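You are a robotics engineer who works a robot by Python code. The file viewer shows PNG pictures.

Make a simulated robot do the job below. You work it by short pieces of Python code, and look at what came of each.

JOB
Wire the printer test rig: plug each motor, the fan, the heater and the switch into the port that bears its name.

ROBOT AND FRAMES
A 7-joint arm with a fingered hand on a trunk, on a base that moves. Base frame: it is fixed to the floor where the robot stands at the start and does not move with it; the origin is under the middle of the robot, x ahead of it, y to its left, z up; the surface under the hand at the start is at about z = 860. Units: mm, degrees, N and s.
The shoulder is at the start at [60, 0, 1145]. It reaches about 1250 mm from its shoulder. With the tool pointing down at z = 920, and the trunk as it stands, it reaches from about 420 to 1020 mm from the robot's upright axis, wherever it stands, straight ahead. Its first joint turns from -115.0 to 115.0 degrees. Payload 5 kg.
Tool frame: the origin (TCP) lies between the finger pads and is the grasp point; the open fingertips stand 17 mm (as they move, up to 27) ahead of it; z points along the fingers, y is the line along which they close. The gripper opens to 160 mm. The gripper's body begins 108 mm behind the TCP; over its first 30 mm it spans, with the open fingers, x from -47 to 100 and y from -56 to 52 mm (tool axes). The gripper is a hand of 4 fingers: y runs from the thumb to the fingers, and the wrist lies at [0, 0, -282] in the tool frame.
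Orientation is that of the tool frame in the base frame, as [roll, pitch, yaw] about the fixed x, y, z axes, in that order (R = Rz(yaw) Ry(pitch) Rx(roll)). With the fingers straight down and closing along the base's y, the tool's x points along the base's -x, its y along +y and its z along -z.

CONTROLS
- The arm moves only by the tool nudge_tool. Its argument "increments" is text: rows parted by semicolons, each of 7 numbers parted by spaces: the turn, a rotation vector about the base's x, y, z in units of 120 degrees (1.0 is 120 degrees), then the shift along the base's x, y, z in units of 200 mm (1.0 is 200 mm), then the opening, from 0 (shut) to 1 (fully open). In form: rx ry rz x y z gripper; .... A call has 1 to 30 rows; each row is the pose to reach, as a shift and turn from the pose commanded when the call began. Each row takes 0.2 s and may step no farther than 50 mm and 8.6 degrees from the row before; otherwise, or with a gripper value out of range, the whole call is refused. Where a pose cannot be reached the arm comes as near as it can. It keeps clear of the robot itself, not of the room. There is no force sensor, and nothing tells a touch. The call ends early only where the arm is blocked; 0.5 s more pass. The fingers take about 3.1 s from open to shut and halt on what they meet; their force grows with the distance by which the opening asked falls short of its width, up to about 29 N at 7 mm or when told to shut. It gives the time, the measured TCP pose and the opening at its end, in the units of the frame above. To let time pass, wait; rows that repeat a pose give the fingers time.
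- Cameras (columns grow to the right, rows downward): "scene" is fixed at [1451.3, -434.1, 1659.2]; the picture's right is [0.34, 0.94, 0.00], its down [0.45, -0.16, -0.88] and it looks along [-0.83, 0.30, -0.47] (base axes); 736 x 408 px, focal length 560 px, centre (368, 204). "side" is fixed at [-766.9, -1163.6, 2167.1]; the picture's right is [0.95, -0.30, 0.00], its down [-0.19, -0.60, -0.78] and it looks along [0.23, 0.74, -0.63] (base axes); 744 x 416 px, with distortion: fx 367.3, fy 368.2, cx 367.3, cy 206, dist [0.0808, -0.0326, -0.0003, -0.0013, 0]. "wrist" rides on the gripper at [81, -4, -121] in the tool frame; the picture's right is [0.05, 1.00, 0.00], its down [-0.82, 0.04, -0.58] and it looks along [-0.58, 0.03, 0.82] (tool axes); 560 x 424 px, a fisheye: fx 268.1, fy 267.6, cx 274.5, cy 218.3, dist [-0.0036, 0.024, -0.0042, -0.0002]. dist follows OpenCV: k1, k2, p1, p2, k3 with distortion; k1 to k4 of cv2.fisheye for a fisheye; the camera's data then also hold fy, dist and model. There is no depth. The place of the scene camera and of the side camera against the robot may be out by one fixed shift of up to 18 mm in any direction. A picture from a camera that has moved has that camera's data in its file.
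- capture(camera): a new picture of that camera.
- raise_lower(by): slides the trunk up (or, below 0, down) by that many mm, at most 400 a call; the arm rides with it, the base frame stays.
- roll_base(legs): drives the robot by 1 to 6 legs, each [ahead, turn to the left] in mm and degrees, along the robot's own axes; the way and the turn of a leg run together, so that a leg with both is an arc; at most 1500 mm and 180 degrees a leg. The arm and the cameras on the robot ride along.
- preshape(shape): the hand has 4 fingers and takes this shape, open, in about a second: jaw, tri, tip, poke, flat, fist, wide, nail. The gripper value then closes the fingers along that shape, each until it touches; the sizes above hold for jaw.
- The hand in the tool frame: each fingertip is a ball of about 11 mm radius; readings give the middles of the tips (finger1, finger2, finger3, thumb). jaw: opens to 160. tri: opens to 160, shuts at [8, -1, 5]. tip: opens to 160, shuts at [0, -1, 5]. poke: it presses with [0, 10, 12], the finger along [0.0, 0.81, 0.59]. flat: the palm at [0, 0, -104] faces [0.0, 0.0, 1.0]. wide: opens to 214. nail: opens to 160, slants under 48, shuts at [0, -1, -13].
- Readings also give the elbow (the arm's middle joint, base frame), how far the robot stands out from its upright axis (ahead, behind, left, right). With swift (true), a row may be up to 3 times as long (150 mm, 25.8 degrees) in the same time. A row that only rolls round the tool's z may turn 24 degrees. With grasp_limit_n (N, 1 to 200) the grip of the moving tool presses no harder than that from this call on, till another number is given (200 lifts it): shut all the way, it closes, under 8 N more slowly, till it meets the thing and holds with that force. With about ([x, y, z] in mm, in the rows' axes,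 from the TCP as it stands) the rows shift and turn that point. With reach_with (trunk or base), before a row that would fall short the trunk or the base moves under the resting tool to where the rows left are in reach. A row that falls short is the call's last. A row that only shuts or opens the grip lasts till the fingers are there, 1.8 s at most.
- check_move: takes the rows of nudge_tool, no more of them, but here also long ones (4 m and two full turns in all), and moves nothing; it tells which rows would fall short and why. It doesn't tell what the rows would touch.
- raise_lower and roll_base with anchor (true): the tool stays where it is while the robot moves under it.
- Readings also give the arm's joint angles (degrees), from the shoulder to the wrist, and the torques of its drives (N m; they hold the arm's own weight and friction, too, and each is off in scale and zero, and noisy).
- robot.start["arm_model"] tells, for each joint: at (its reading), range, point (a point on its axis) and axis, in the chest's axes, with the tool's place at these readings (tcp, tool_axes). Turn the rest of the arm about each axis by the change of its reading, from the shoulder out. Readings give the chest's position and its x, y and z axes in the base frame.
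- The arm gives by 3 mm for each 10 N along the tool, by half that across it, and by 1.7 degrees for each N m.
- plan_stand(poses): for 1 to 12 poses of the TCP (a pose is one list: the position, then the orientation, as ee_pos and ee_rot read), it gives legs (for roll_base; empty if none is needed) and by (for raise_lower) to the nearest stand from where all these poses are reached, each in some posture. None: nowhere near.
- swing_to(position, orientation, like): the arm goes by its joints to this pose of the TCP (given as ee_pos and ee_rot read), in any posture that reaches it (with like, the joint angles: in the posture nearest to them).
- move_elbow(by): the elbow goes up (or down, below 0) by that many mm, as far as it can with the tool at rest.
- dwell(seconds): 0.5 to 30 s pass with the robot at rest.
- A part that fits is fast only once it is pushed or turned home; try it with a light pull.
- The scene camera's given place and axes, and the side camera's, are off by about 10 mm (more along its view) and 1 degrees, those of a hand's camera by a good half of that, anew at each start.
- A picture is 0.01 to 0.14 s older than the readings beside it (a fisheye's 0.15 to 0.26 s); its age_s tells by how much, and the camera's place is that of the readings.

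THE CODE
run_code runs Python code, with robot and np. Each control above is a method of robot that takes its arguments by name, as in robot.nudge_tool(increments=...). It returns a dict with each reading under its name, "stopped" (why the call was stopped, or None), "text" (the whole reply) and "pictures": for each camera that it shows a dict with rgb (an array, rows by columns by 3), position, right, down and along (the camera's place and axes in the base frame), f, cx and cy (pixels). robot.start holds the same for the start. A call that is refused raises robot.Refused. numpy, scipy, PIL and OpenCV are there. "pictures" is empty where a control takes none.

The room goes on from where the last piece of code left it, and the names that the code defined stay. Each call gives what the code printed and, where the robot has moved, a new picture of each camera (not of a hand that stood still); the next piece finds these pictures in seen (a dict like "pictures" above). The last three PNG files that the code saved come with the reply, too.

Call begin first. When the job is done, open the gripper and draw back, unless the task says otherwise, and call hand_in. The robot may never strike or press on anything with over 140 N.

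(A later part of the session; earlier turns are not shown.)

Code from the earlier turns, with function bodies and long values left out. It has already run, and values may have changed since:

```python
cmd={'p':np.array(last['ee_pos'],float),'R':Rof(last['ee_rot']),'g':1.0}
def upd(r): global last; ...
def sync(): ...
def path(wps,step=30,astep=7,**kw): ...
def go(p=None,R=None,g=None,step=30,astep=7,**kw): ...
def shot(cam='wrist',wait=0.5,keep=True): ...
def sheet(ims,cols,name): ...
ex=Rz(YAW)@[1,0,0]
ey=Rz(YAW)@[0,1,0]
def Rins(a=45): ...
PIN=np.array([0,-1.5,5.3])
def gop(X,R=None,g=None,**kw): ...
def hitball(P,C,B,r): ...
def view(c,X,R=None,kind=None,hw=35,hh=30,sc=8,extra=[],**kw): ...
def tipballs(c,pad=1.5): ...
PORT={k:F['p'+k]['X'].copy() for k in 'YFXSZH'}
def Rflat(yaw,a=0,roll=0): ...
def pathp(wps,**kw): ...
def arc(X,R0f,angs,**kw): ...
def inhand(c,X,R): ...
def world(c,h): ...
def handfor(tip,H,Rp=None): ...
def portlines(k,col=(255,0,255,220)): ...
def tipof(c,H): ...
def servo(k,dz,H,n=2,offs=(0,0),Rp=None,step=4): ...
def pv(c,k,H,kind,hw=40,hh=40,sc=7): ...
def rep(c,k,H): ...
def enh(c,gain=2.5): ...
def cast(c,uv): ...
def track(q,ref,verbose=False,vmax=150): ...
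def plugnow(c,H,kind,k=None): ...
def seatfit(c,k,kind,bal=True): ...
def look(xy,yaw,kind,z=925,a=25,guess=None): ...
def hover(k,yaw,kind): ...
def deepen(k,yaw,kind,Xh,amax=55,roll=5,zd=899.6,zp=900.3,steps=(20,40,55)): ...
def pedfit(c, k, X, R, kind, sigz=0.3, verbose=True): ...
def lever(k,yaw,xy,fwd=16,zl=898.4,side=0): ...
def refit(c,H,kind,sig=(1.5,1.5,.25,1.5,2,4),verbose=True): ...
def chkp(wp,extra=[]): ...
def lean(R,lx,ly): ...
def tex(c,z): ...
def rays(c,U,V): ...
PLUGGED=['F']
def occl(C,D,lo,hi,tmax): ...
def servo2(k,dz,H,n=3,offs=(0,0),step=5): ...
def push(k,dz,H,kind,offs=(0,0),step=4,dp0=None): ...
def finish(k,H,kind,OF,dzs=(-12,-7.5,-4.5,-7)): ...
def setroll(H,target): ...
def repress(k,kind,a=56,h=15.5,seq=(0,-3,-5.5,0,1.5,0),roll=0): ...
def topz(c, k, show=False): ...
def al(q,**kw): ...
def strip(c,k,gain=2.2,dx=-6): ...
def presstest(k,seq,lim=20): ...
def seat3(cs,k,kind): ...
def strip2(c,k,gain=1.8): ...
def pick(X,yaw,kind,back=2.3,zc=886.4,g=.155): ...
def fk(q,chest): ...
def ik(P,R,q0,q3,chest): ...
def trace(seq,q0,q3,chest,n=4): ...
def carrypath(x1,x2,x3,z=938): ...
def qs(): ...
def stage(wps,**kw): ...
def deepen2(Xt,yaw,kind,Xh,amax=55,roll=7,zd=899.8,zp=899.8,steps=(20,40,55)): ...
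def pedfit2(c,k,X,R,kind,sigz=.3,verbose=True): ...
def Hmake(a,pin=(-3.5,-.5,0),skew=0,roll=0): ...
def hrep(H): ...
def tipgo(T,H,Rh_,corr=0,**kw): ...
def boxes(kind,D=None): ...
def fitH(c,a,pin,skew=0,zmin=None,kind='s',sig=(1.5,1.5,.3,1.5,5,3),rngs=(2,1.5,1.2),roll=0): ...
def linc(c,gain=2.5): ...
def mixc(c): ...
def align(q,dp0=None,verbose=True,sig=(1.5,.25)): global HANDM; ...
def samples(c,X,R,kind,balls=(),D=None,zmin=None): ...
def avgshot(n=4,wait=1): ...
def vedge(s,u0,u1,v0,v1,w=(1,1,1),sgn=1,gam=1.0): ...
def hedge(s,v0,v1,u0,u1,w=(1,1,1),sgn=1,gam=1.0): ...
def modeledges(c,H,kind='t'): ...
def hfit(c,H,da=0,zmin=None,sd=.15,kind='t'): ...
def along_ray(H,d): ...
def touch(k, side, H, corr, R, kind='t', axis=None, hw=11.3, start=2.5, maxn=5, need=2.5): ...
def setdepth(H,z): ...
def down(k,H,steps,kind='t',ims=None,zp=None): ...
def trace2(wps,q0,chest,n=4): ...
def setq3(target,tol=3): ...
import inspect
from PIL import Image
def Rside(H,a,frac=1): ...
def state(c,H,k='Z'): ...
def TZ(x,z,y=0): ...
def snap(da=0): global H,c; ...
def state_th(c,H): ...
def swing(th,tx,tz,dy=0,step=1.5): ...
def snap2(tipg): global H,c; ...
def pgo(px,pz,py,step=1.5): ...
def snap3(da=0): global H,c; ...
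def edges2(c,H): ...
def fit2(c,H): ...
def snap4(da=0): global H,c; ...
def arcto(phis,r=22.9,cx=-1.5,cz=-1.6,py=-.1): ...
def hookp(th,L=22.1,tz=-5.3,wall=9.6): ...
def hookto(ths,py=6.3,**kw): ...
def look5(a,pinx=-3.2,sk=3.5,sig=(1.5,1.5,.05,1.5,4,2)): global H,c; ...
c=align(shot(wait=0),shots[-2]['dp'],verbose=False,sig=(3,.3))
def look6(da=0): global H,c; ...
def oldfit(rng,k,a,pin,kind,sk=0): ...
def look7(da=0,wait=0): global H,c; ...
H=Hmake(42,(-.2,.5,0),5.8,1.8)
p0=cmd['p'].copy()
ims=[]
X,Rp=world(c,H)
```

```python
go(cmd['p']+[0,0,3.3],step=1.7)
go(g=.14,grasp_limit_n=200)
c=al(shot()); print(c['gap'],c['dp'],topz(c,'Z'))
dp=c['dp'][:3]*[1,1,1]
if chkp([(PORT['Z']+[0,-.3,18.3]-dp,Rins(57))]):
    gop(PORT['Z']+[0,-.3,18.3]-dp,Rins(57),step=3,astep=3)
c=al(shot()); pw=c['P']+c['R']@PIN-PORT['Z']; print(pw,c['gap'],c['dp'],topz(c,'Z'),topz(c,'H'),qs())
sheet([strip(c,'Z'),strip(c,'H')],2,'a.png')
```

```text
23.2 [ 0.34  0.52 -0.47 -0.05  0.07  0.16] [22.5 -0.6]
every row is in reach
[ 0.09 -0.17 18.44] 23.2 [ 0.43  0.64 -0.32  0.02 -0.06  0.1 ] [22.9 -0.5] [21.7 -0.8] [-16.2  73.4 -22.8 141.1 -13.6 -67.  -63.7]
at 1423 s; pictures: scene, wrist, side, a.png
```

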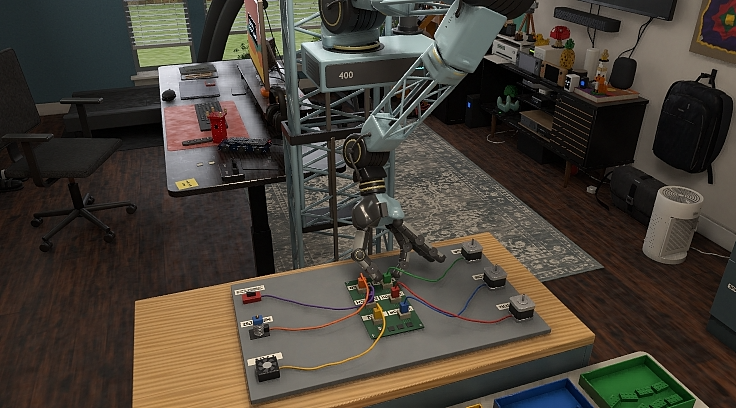

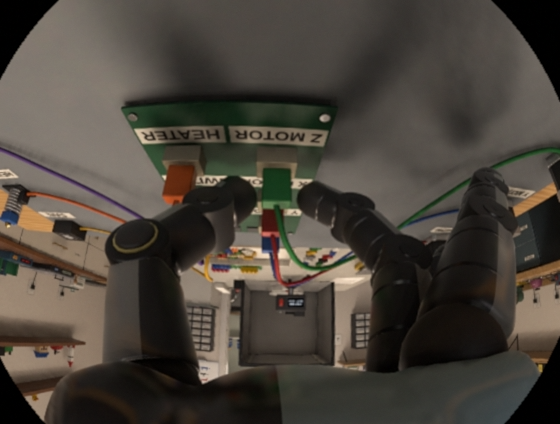

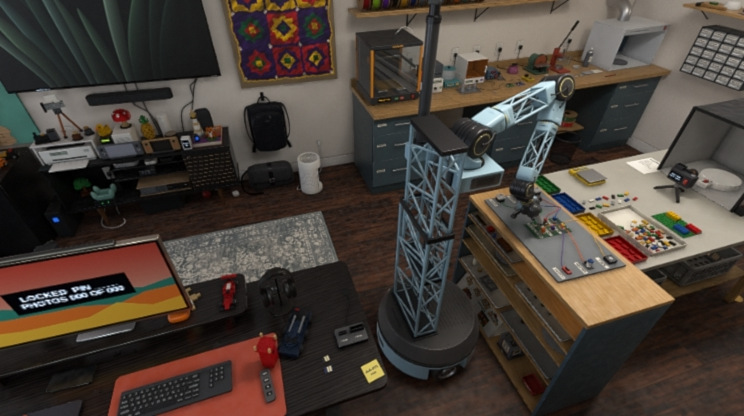

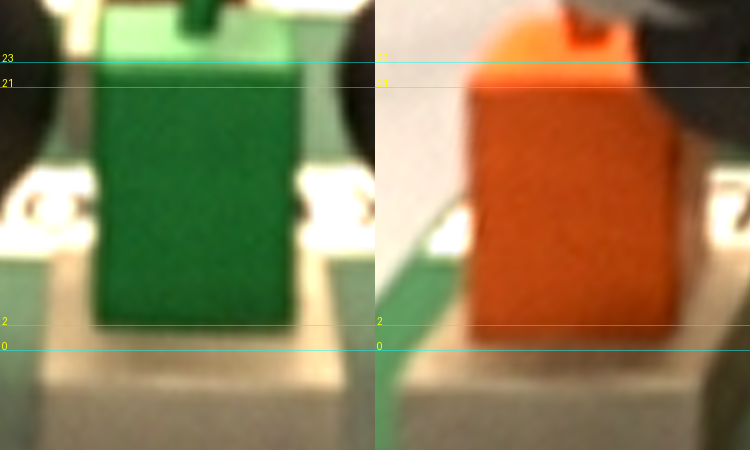

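```python
go(cmd['p']+[0,0,-.6])
c=presstest('Z',[-4,-7,-9.5,-11,-5,-3],lim=28)
```

```text
before [22.6 -0.7] [ 0.94  0.99 -1.3 ]
-4 defl [ 0.22 -0.16  2.7 ] top [22.1 -1.2] 13.8 [-30.97, -4.31, 6.94]
-7 defl [-0.63 -0.42  5.27] top [21.7 -1.1] 14.3 [-26.95, -2.53, 7.88]
-9.5 defl [-0.63 -0.61  7.42] top [21.7 -0.9] 14.7 [-24.62, -1.8, 7.36]
-11 defl [-0.62 -0.74  8.73] top [21.6 -1.1] 14.5 [-23.52, -2.11, 7.48]
-5 defl [-0.52 -0.62  3.47] top [21.6 -1.1] 14.7 [-30.15, -5.0, 7.0]
-3 defl [-0.44 -0.58  1.53] top [21.7 -1. ] 14.7 [-30.24, -5.6, 7.08]
after [21.6 -0.5]
at 1435 s; pictures: scene, wrist, side, a.png
```

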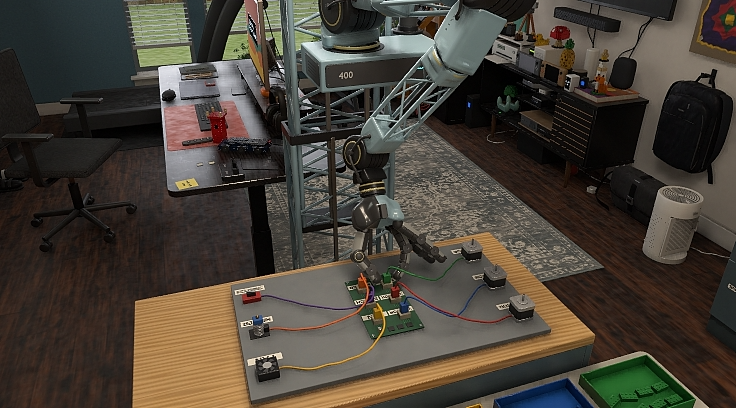

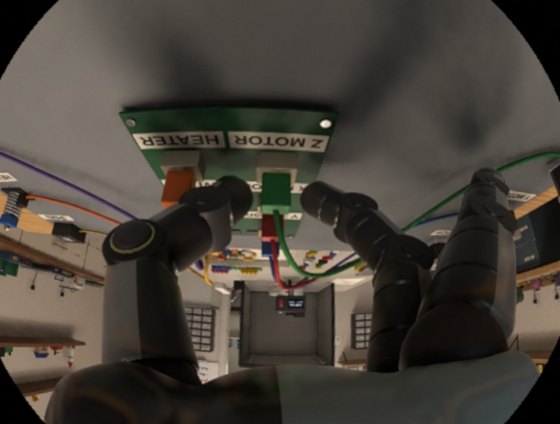

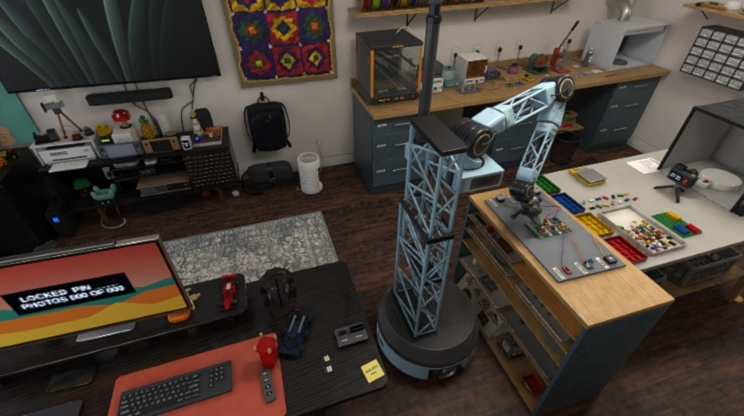

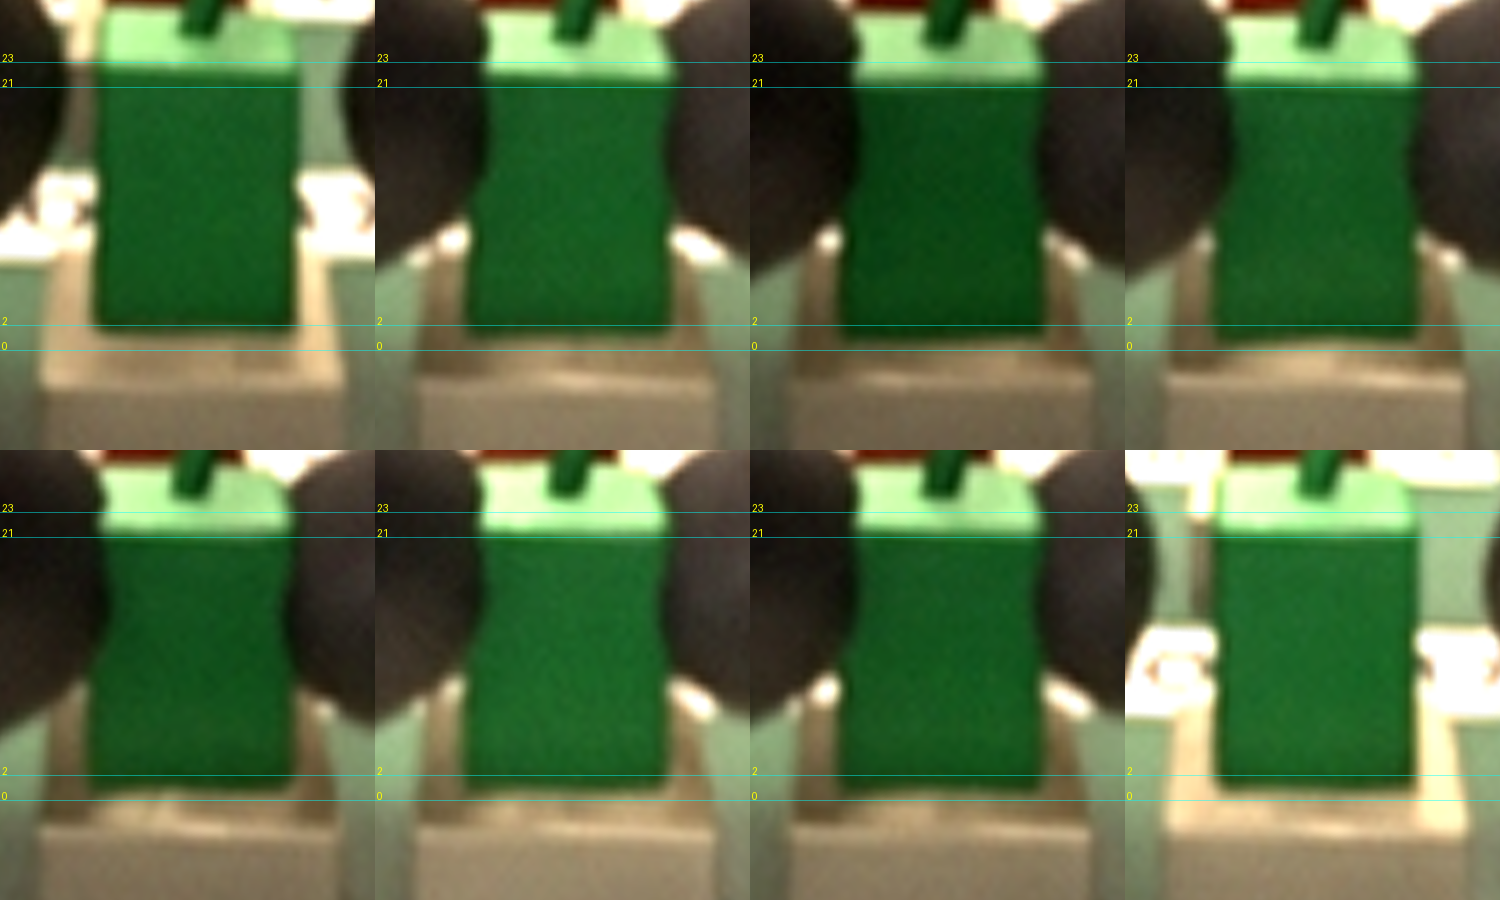

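```python
go(cmd['p']+[0,0,1.0])
c=presstest('Z',[0,1.5,0,-6.5,-1],lim=20)
PLUGGED.append('Z')
```

```text
before [21.7 -0.4] [ 0.6   0.55 -0.78]
0 defl [ 0.27 -0.11 -0.49] top [21.6 -1.1] 13.2 [-33.81, -6.06, 6.84]
1.5 defl [ 0.23 -0.2  -1.5 ] top [21.8 -0.8] 13.2 [-35.32, -7.61, 7.46]
0 defl [-0.2  -0.13  0.07] top [21.6 -1. ] 13.2 [-34.22, -7.28, 8.18]
-6.5 defl [ 0.11 -0.61  4.8 ] top [21.3 -1. ] 13.6 [-27.13, -3.46, 8.54]
-1 defl [-0.61 -0.18  0.8 ] top [21.3 -0.8] 13.3 [-32.23, -4.66, 8.67]
after [21.2 -0.6]
at 1447 s; pictures: scene, wrist, side, a.png
```

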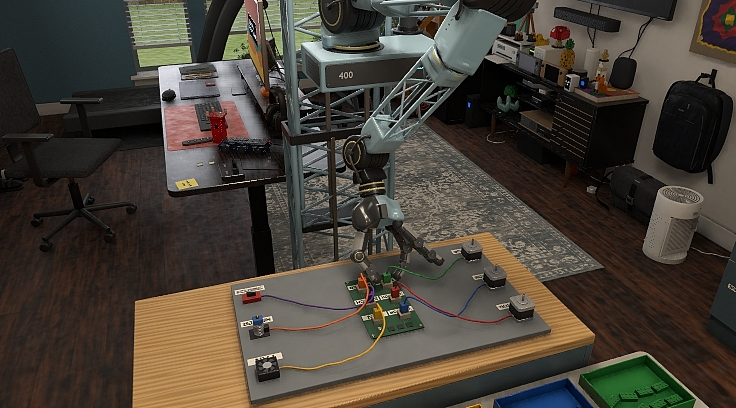

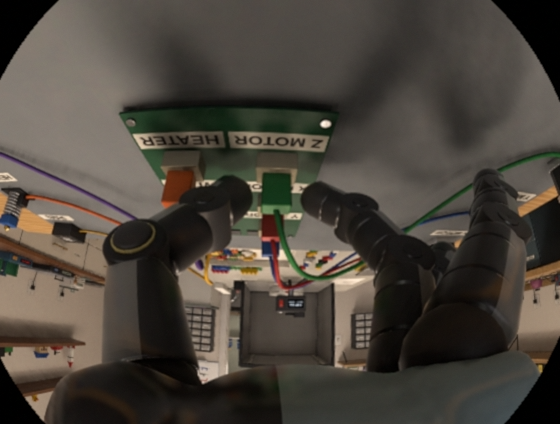

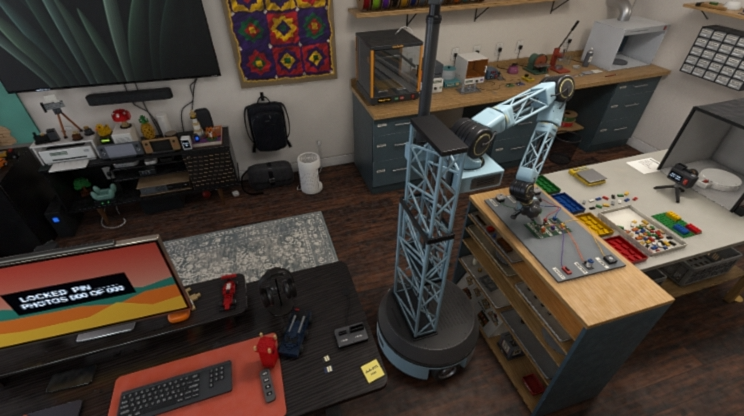

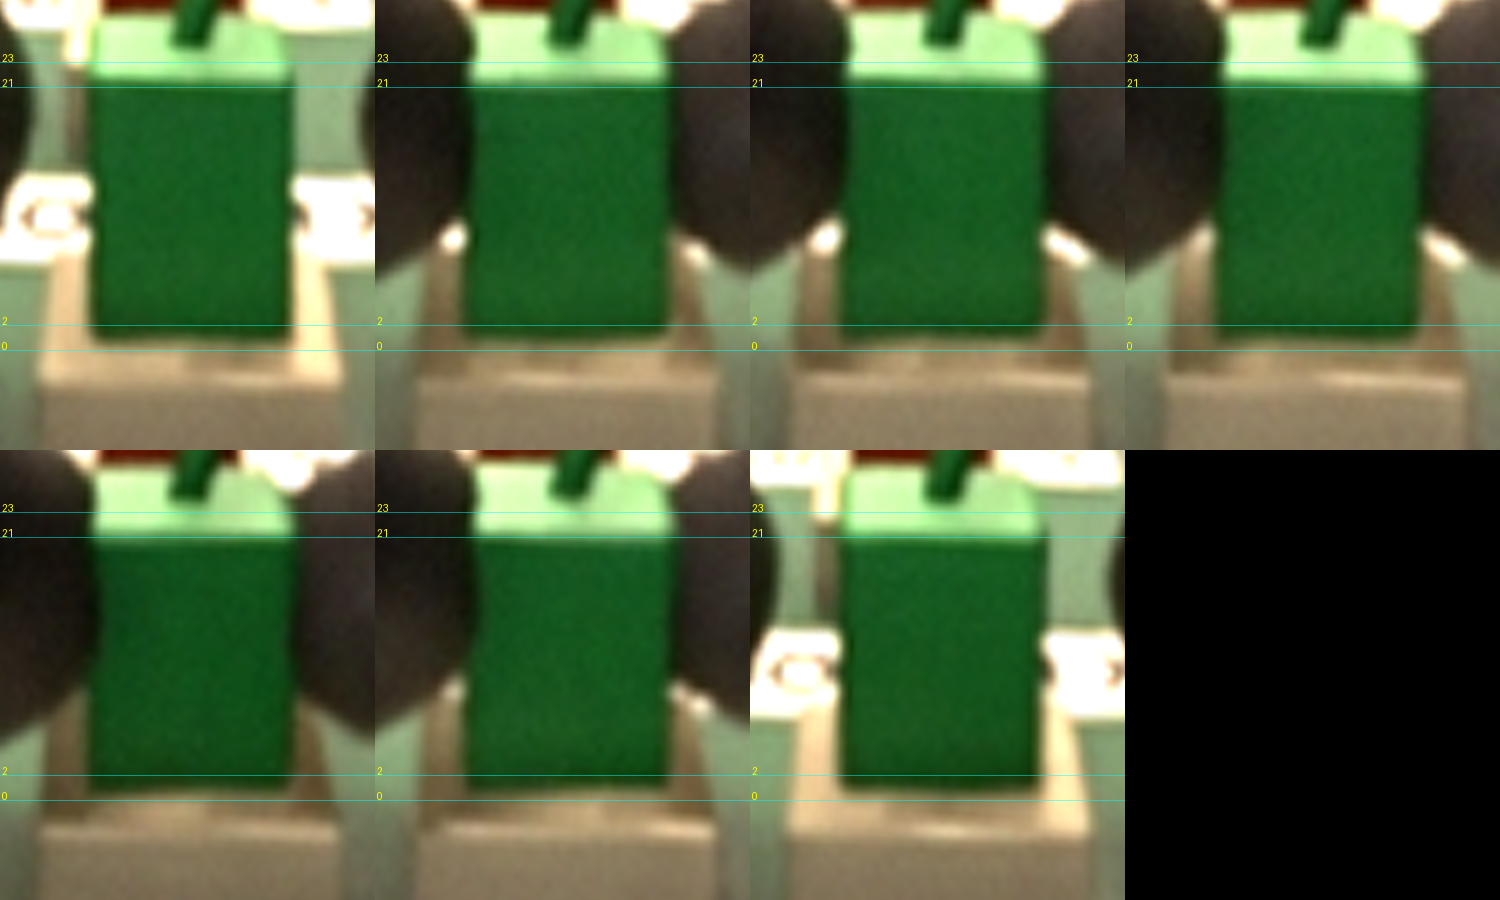

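```python
X0=cmd['p']+cmd['R']@PIN; R=cmd['R']
wp=[(X0+[-12,0,22],R),(X0+[-20,0,55],R)]
if chkp(wp):
    gop(*wp[0],step=6,grasp_limit_n=200); gop(*wp[1],step=10)
c=al(shot()); print(qs(),c['dp'],{k:topz(c,k) for k in 'ZHXSYF'})
Image.fromarray(enh(c,1.6)['rgb']).resize((1120,848),Image.BICUBIC).save('a.png')
```

```text
would fall short: row 2 (row 2: joint 4 at its end (1 is at the shoulder); short by 8.0 mm and 0.0 degrees; the last pose is in reach with the trunk moved by 50.0 mm; with reach_with the robot looks for a place from which the rows are in reach)
[-16.1  74.  -22.7 140.8 -13.5 -67.2 -63.6] [ 1.11  0.29 -1.21  0.01  0.11  0.02] {'Z': array([21.2, -0.5]), 'H': array([21.7, -1. ]), 'X': array([21.7, -1.9]), 'S': array([21.9, -1.6]), 'Y': array([23.8, -0.6]), 'F': array([21.9, -0.8])}
at 1448 s; pictures: scene, wrist, side, a.png
```

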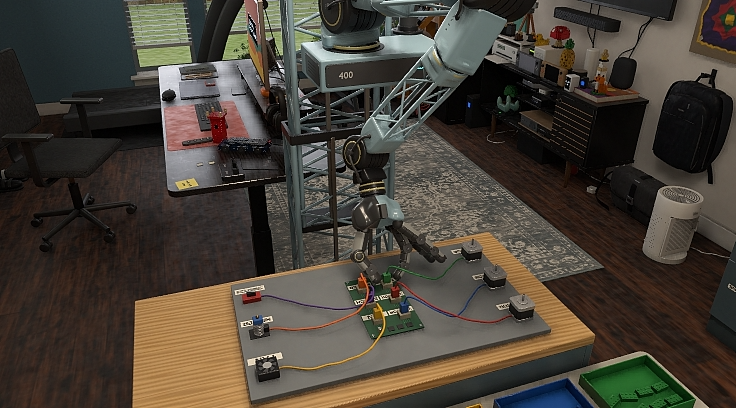

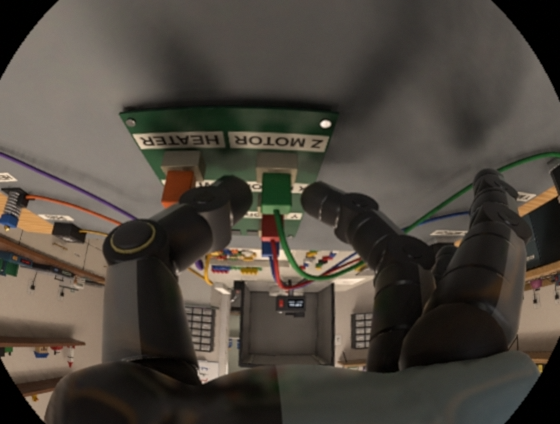

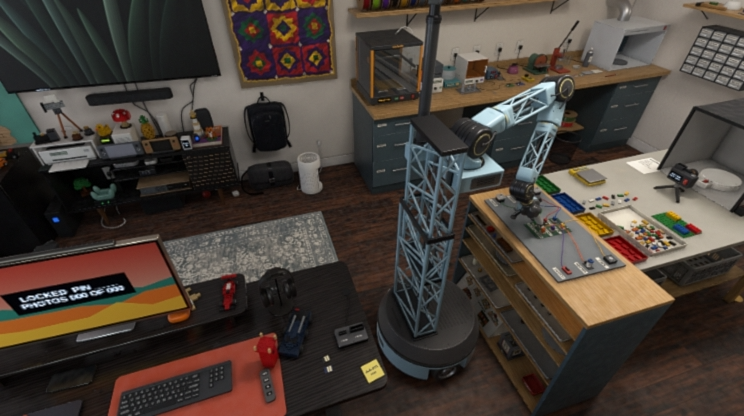

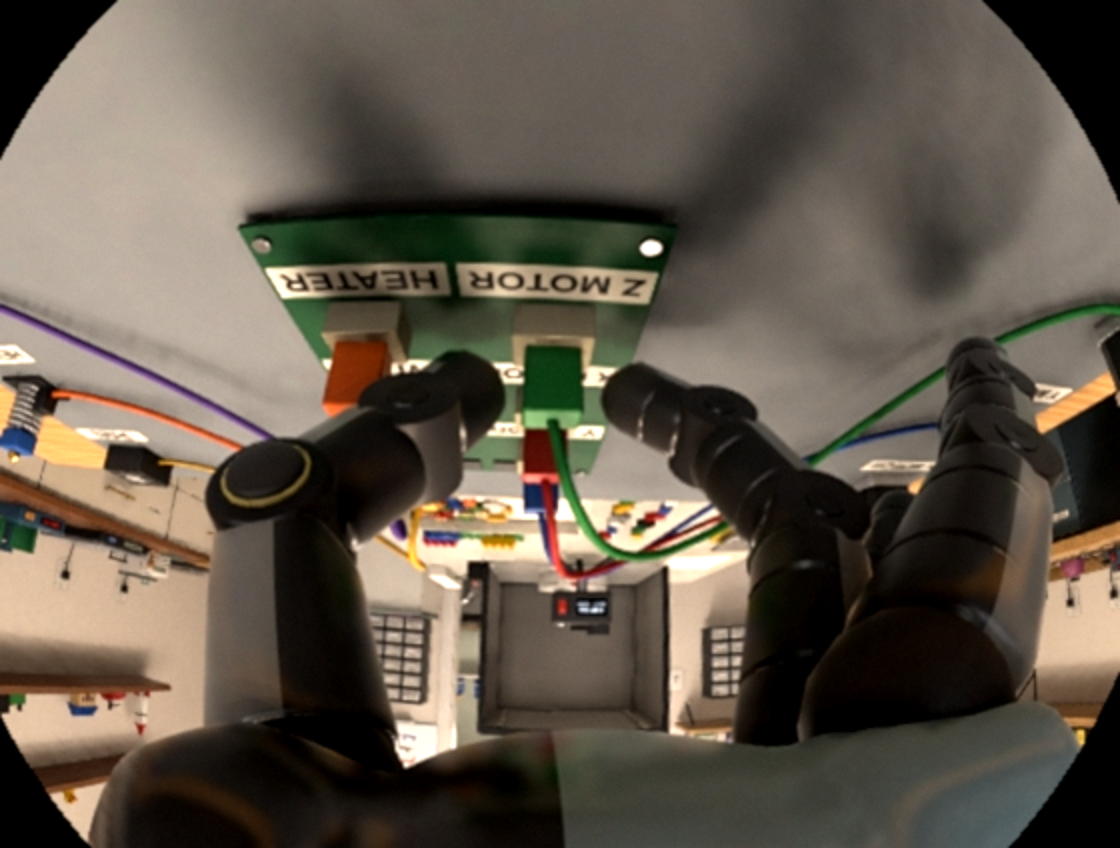

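```python
wp=[(X0+[-10,0,10],R),(X0+[-24,0,16],R)]
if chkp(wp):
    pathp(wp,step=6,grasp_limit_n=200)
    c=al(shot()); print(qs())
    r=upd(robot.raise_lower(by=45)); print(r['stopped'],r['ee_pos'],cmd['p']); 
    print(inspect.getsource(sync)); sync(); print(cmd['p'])
c=al(shot()); print(qs(),c['dp'],{k:topz(c,k) for k in 'ZHXSYF'})
Image.fromarray(enh(c,1.6)['rgb']).resize((1120,848),Image.BICUBIC).save('a.png')
```

```text
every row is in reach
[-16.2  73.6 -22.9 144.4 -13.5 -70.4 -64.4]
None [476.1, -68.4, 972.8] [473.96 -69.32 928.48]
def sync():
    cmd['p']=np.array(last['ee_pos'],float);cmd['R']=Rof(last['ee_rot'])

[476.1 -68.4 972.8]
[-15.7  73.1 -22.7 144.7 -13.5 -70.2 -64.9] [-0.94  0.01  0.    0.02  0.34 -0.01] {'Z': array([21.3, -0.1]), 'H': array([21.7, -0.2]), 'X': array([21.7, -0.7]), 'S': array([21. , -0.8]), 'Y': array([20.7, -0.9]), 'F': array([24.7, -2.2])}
at 1452 s; pictures: scene, wrist, side, a.png
```

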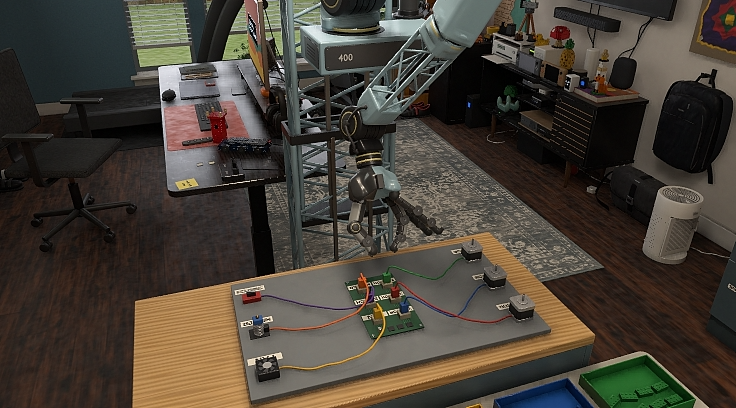

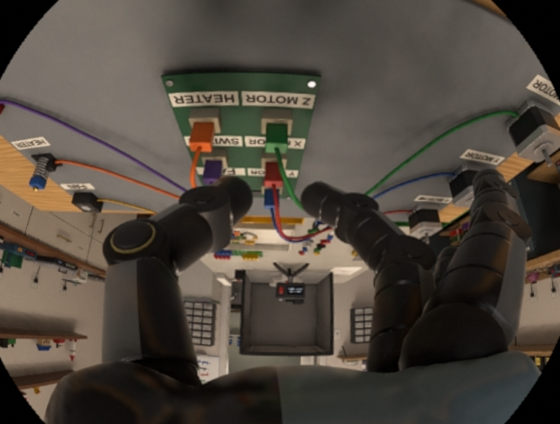

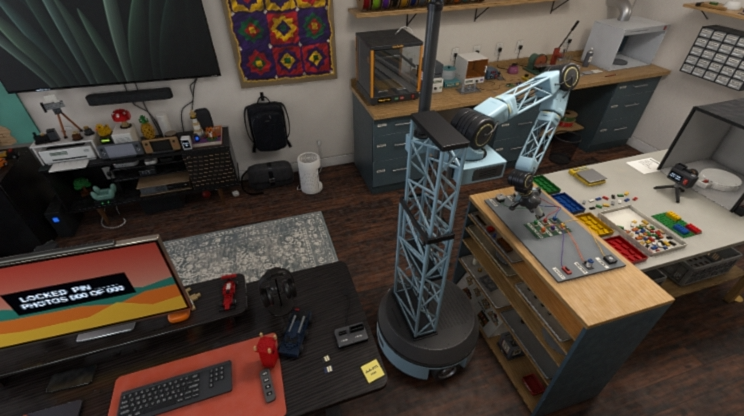

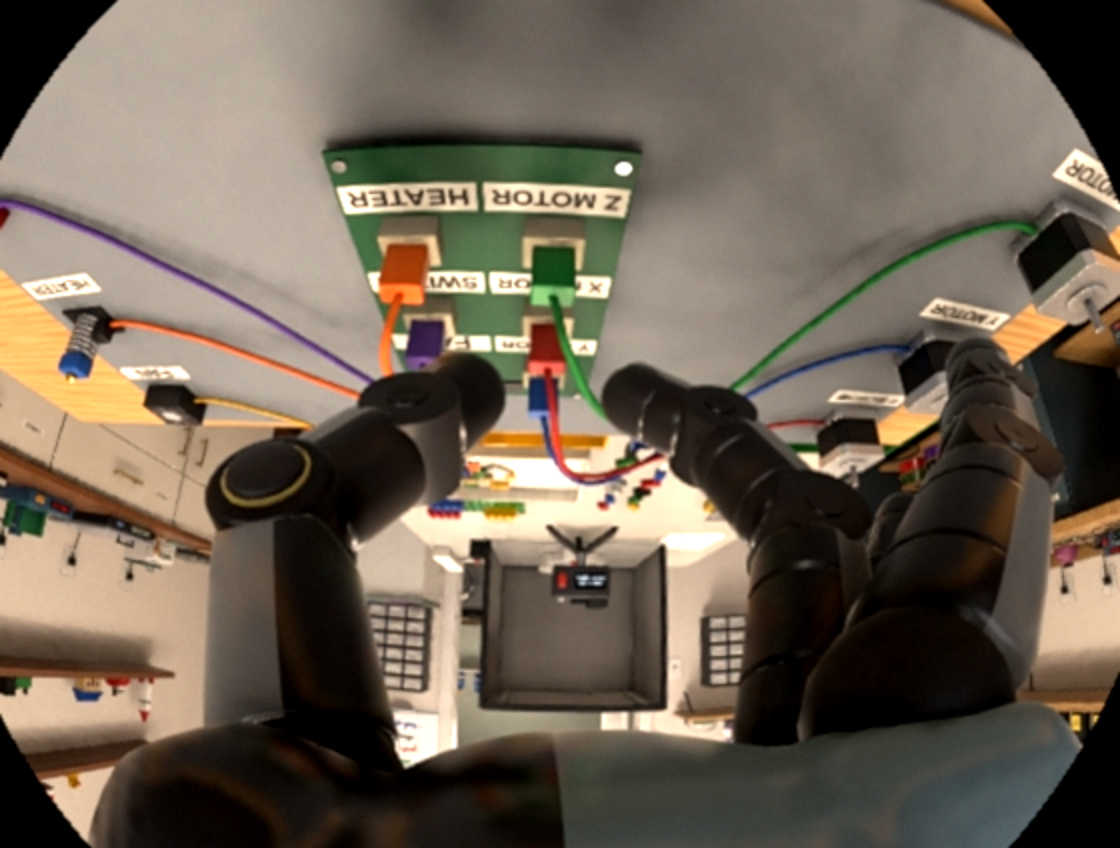

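```python
r=upd(robot.raise_lower(by=30)); sync()
go(g=.5)
stage([([560,-100,997],Rins(52))],step=15)
c=al(shot()); print(qs(),c['dp'],{k:topz(c,k) for k in 'ZHXSYF'})
Image.fromarray(enh(c,1.6)['rgb']).resize((1400,1060),Image.BICUBIC).save('a.png')
sheet([strip(c,k) for k in 'ZHXSYF'],3,'b.png')
```

```text
every row is in reach
[ 560 -100  997] [-13.3  72.4 -25.2 136.5 -16.2 -67.3 -63.5] 80.0
[-13.4  72.4 -25.2 136.6 -16.1 -67.4 -63.5] [-0.2   0.43 -1.06 -0.04  0.12  0.1 ] {'Z': array([20. , -1.8]), 'H': array([23.2, -2.5]), 'X': array([22.3, -0.5]), 'S': array([21.5, -0.3]), 'Y': array([21.2, -1. ]), 'F': array([21.6, -1. ])}
at 1456 s; pictures: scene, wrist, side, a.png, b.png
```

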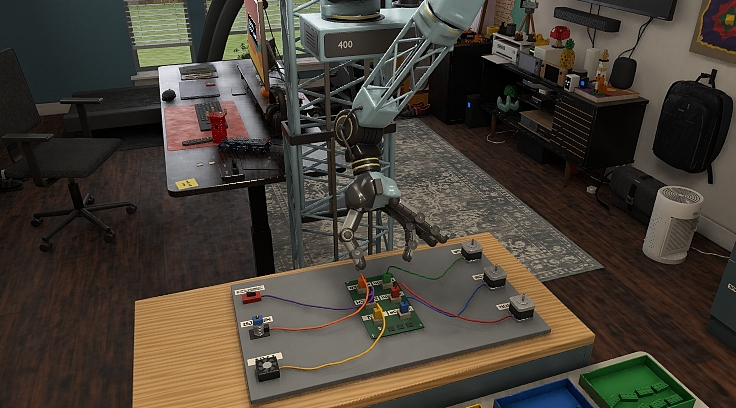

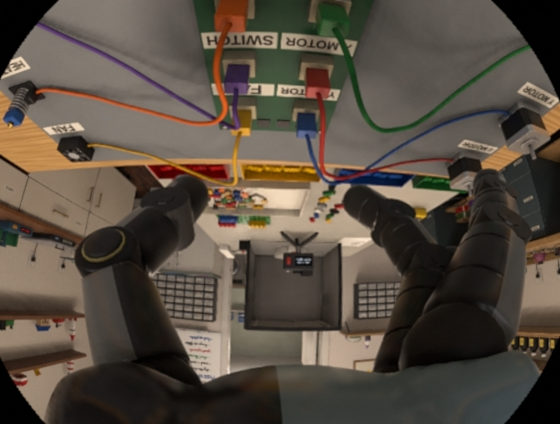

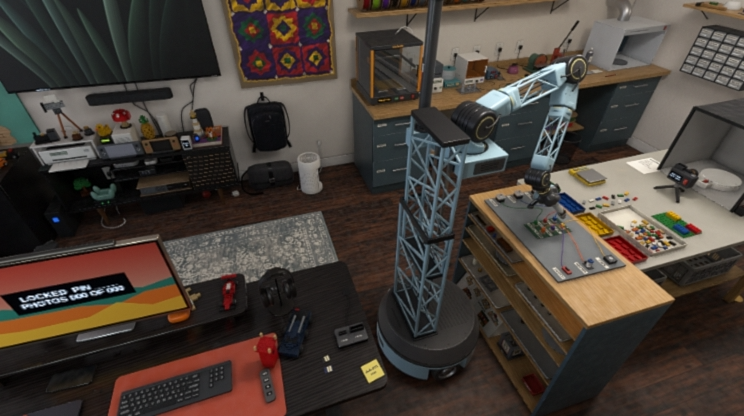

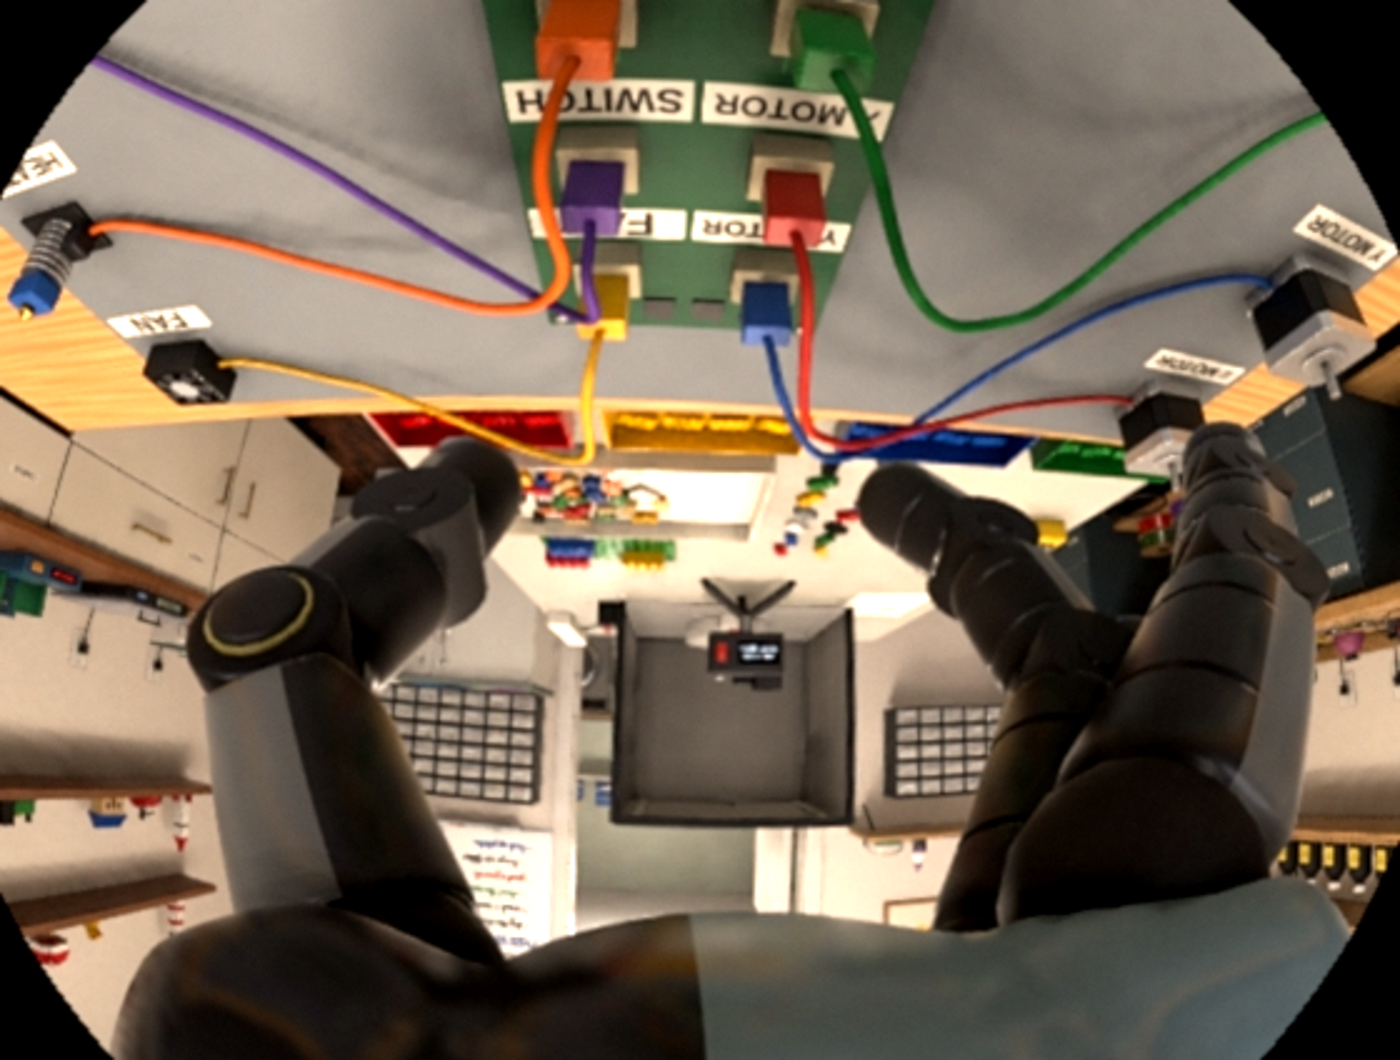

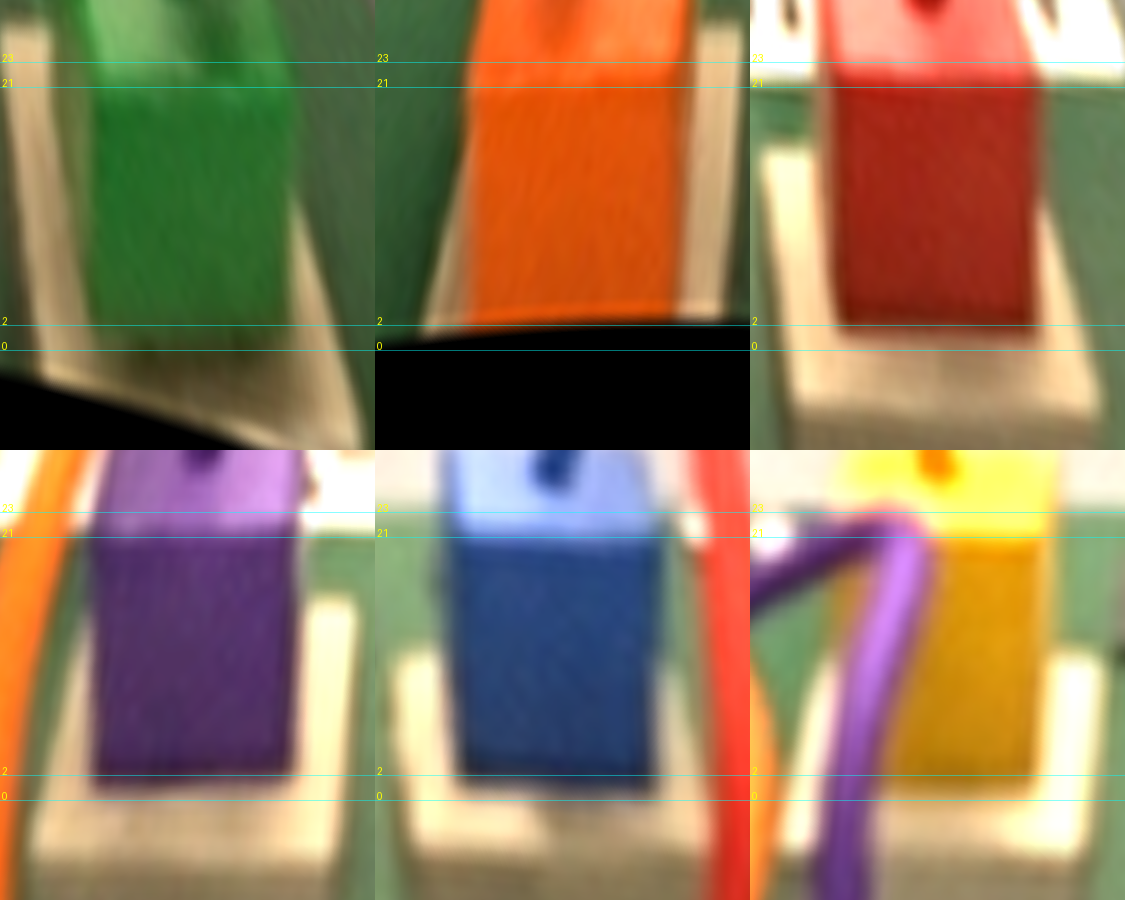

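```python
res=[]; ims=[]
for X_,a in [([500,-100,985],45),([480,-100,968],42)]:
    if not stage([(X_,Rins(a))],step=12): break
    for n in range(2):
        c=al(shot()); print({k:np.round(topz(c,k),1).tolist() for k in 'ZHXSYF'})
    ims+=[strip(c,k) for k in 'ZHXSYF']
sheet([i.resize((300,360)) for i in ims],6,'b.png')
Image.fromarray(enh(c,1.6)['rgb']).resize((1400,1060),Image.BICUBIC).save('a.png')
```

```text
every row is in reach
[ 500 -100  985] [-11.3  82.  -21.9 141.1  -8.7 -87.3 -67.5] 80.0
{'Z': [21.2, -0.6], 'H': [21.3, -0.6], 'X': [21.7, -0.6], 'S': [21.3, -1.0], 'Y': [21.3, 0.1], 'F': [21.1, -0.6]}
{'Z': [21.1, -0.5], 'H': [21.3, -0.7], 'X': [21.7, -0.6], 'S': [21.3, -0.9], 'Y': [21.4, -0.8], 'F': [21.1, -0.5]}
every row is in reach
[ 480 -100  968] [ -9.9  87.8 -20.  140.2  -5.9 -95.2 -69. ] 80.0
{'Z': [21.3, -0.5], 'H': [21.3, -0.5], 'X': [21.8, -2.3], 'S': [21.4, -0.6], 'Y': [24.9, -0.4], 'F': [21.7, -1.1]}
{'Z': [21.3, -0.6], 'H': [21.3, -0.6], 'X': [21.9, -2.2], 'S': [21.5, -0.6], 'Y': [24.9, -0.3], 'F': [21.9, -0.8]}
at 1461 s; pictures: scene, wrist, side, b.png, a.png
```

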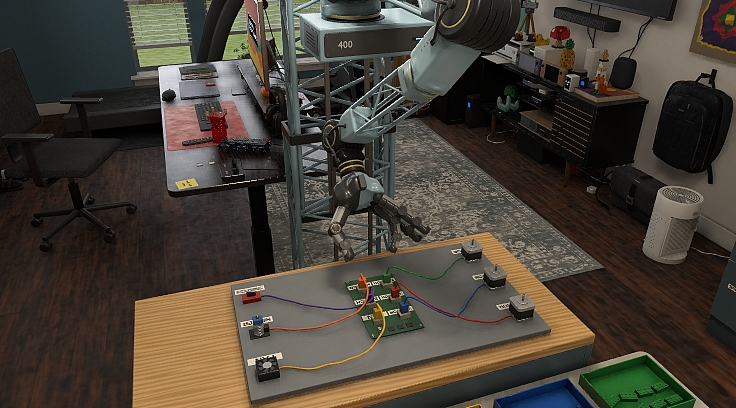

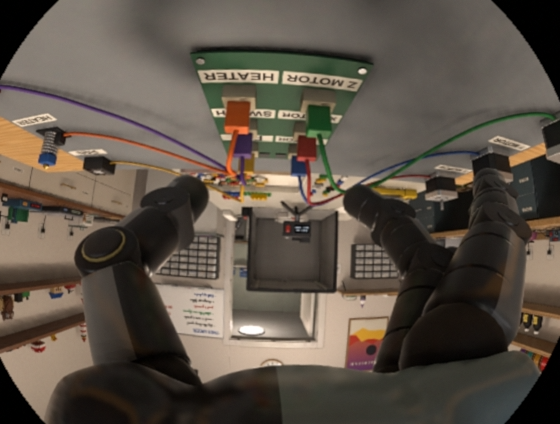

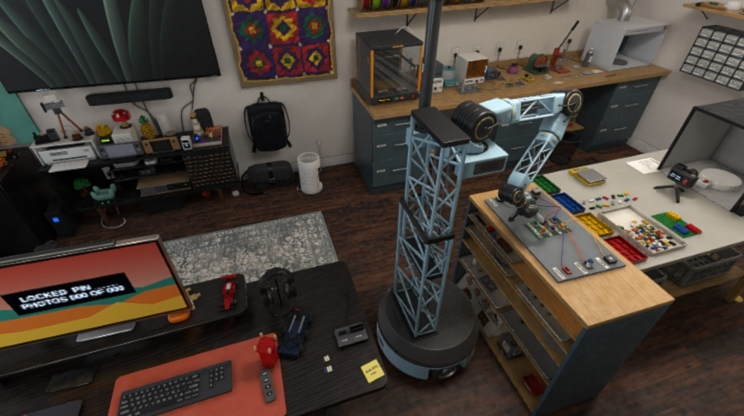

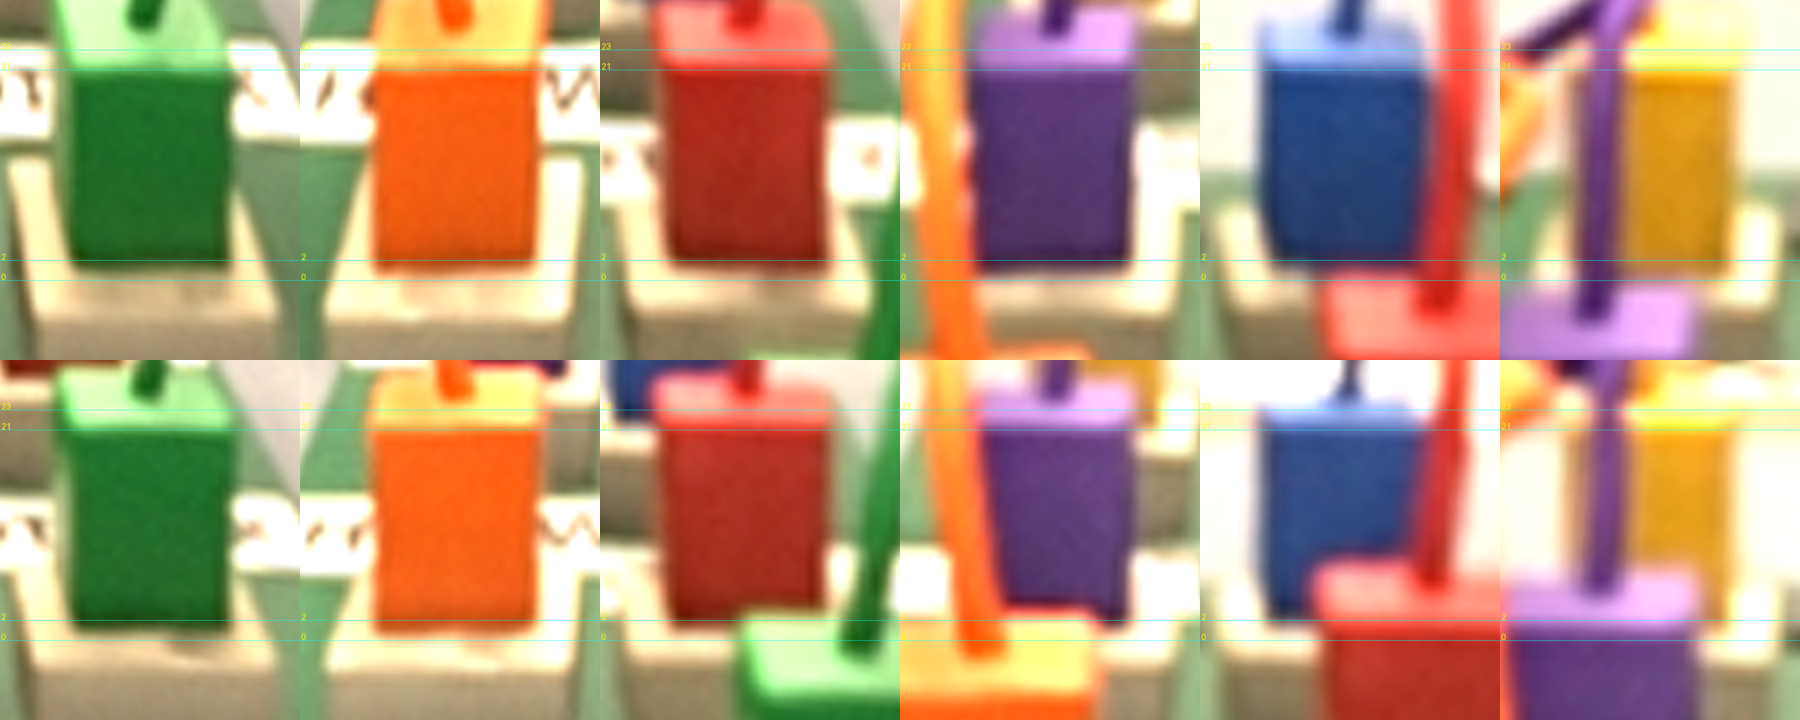

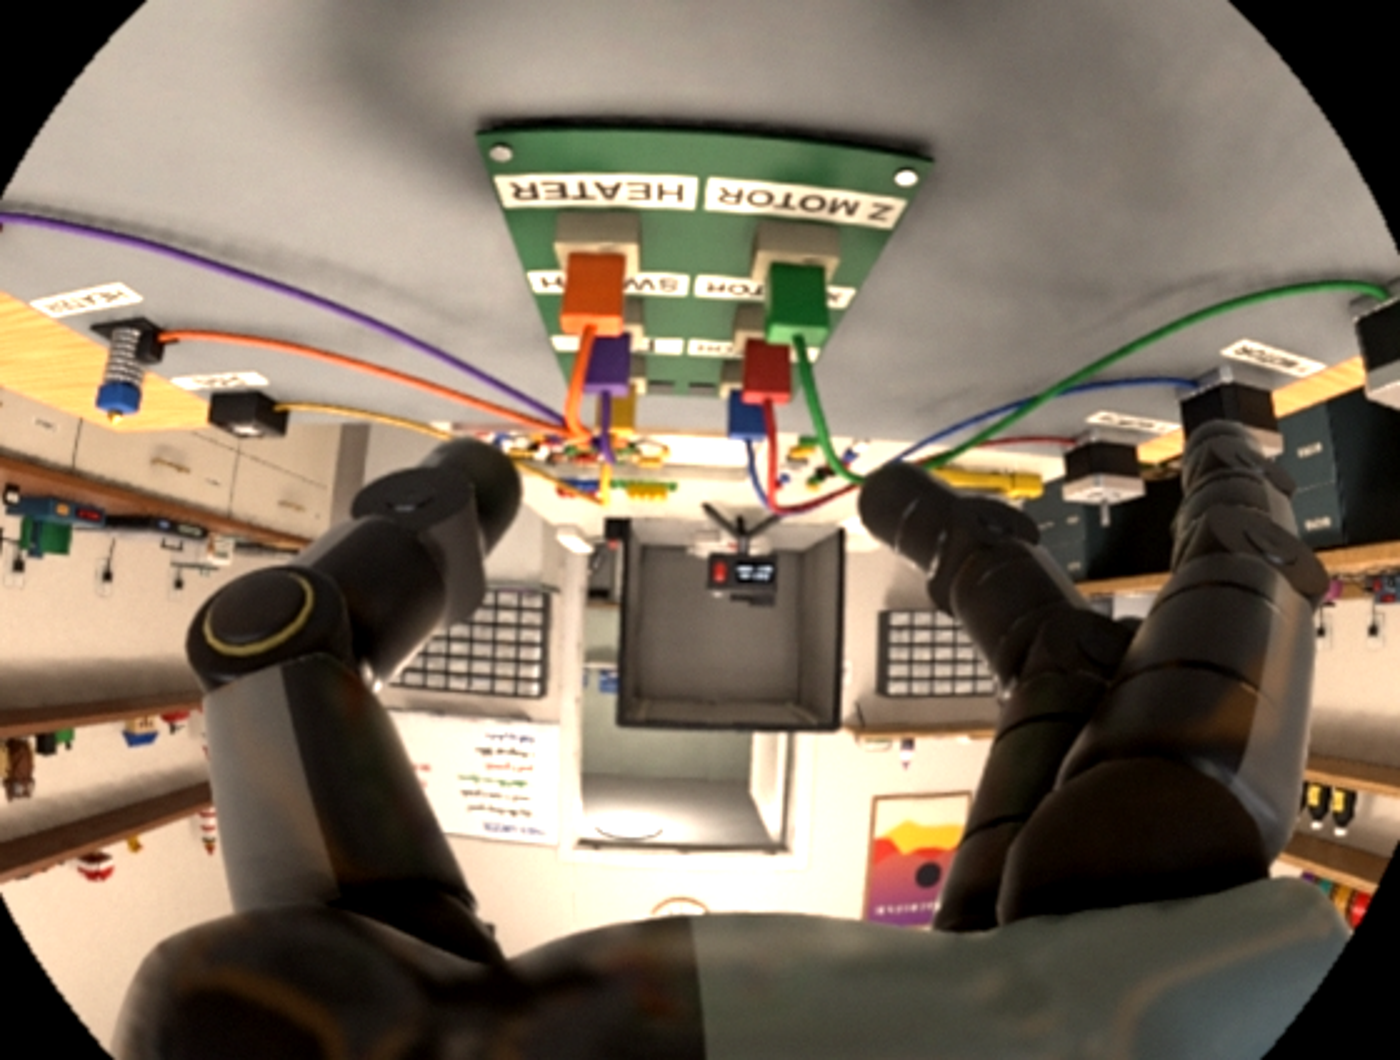

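```python
ok=stage([([500,-100,995],Rins(48)),([560,-100,1030],Rins(60)),([640,120,1030],Rins(72))],step=20)
c1=shot()
ok=ok and stage([([640,-330,1030],Rins(72))],step=30)
c2=shot()
sheet([Image.fromarray(enh(q,1.3)['rgb'][0:260,60:500][::-1,::-1]).resize((1100,650),Image.BICUBIC) for q in (c1,c2)],1,'a.png')
```

```text
every row is in reach
[ 500 -100  995] [-12.3  79.1 -23.5 142.2 -11.1 -82.9 -66.4] 80.0
every row is in reach
[ 560 -100 1030] [-14.7  63.8 -28.1 137.4 -25.6 -53.2 -58.6] 79.7
every row is in reach
[ 640  120 1030] [-27.8  55.6 -14.9 121.8 -21.3 -14.5 -46. ] 79.7
every row is in reach
[ 640 -330 1030] [ 32.5  56.6  -1.3 109.8 -81.2 -10.5 -39.2] 79.8
at 1471 s; pictures: scene, wrist, side, a.png
```

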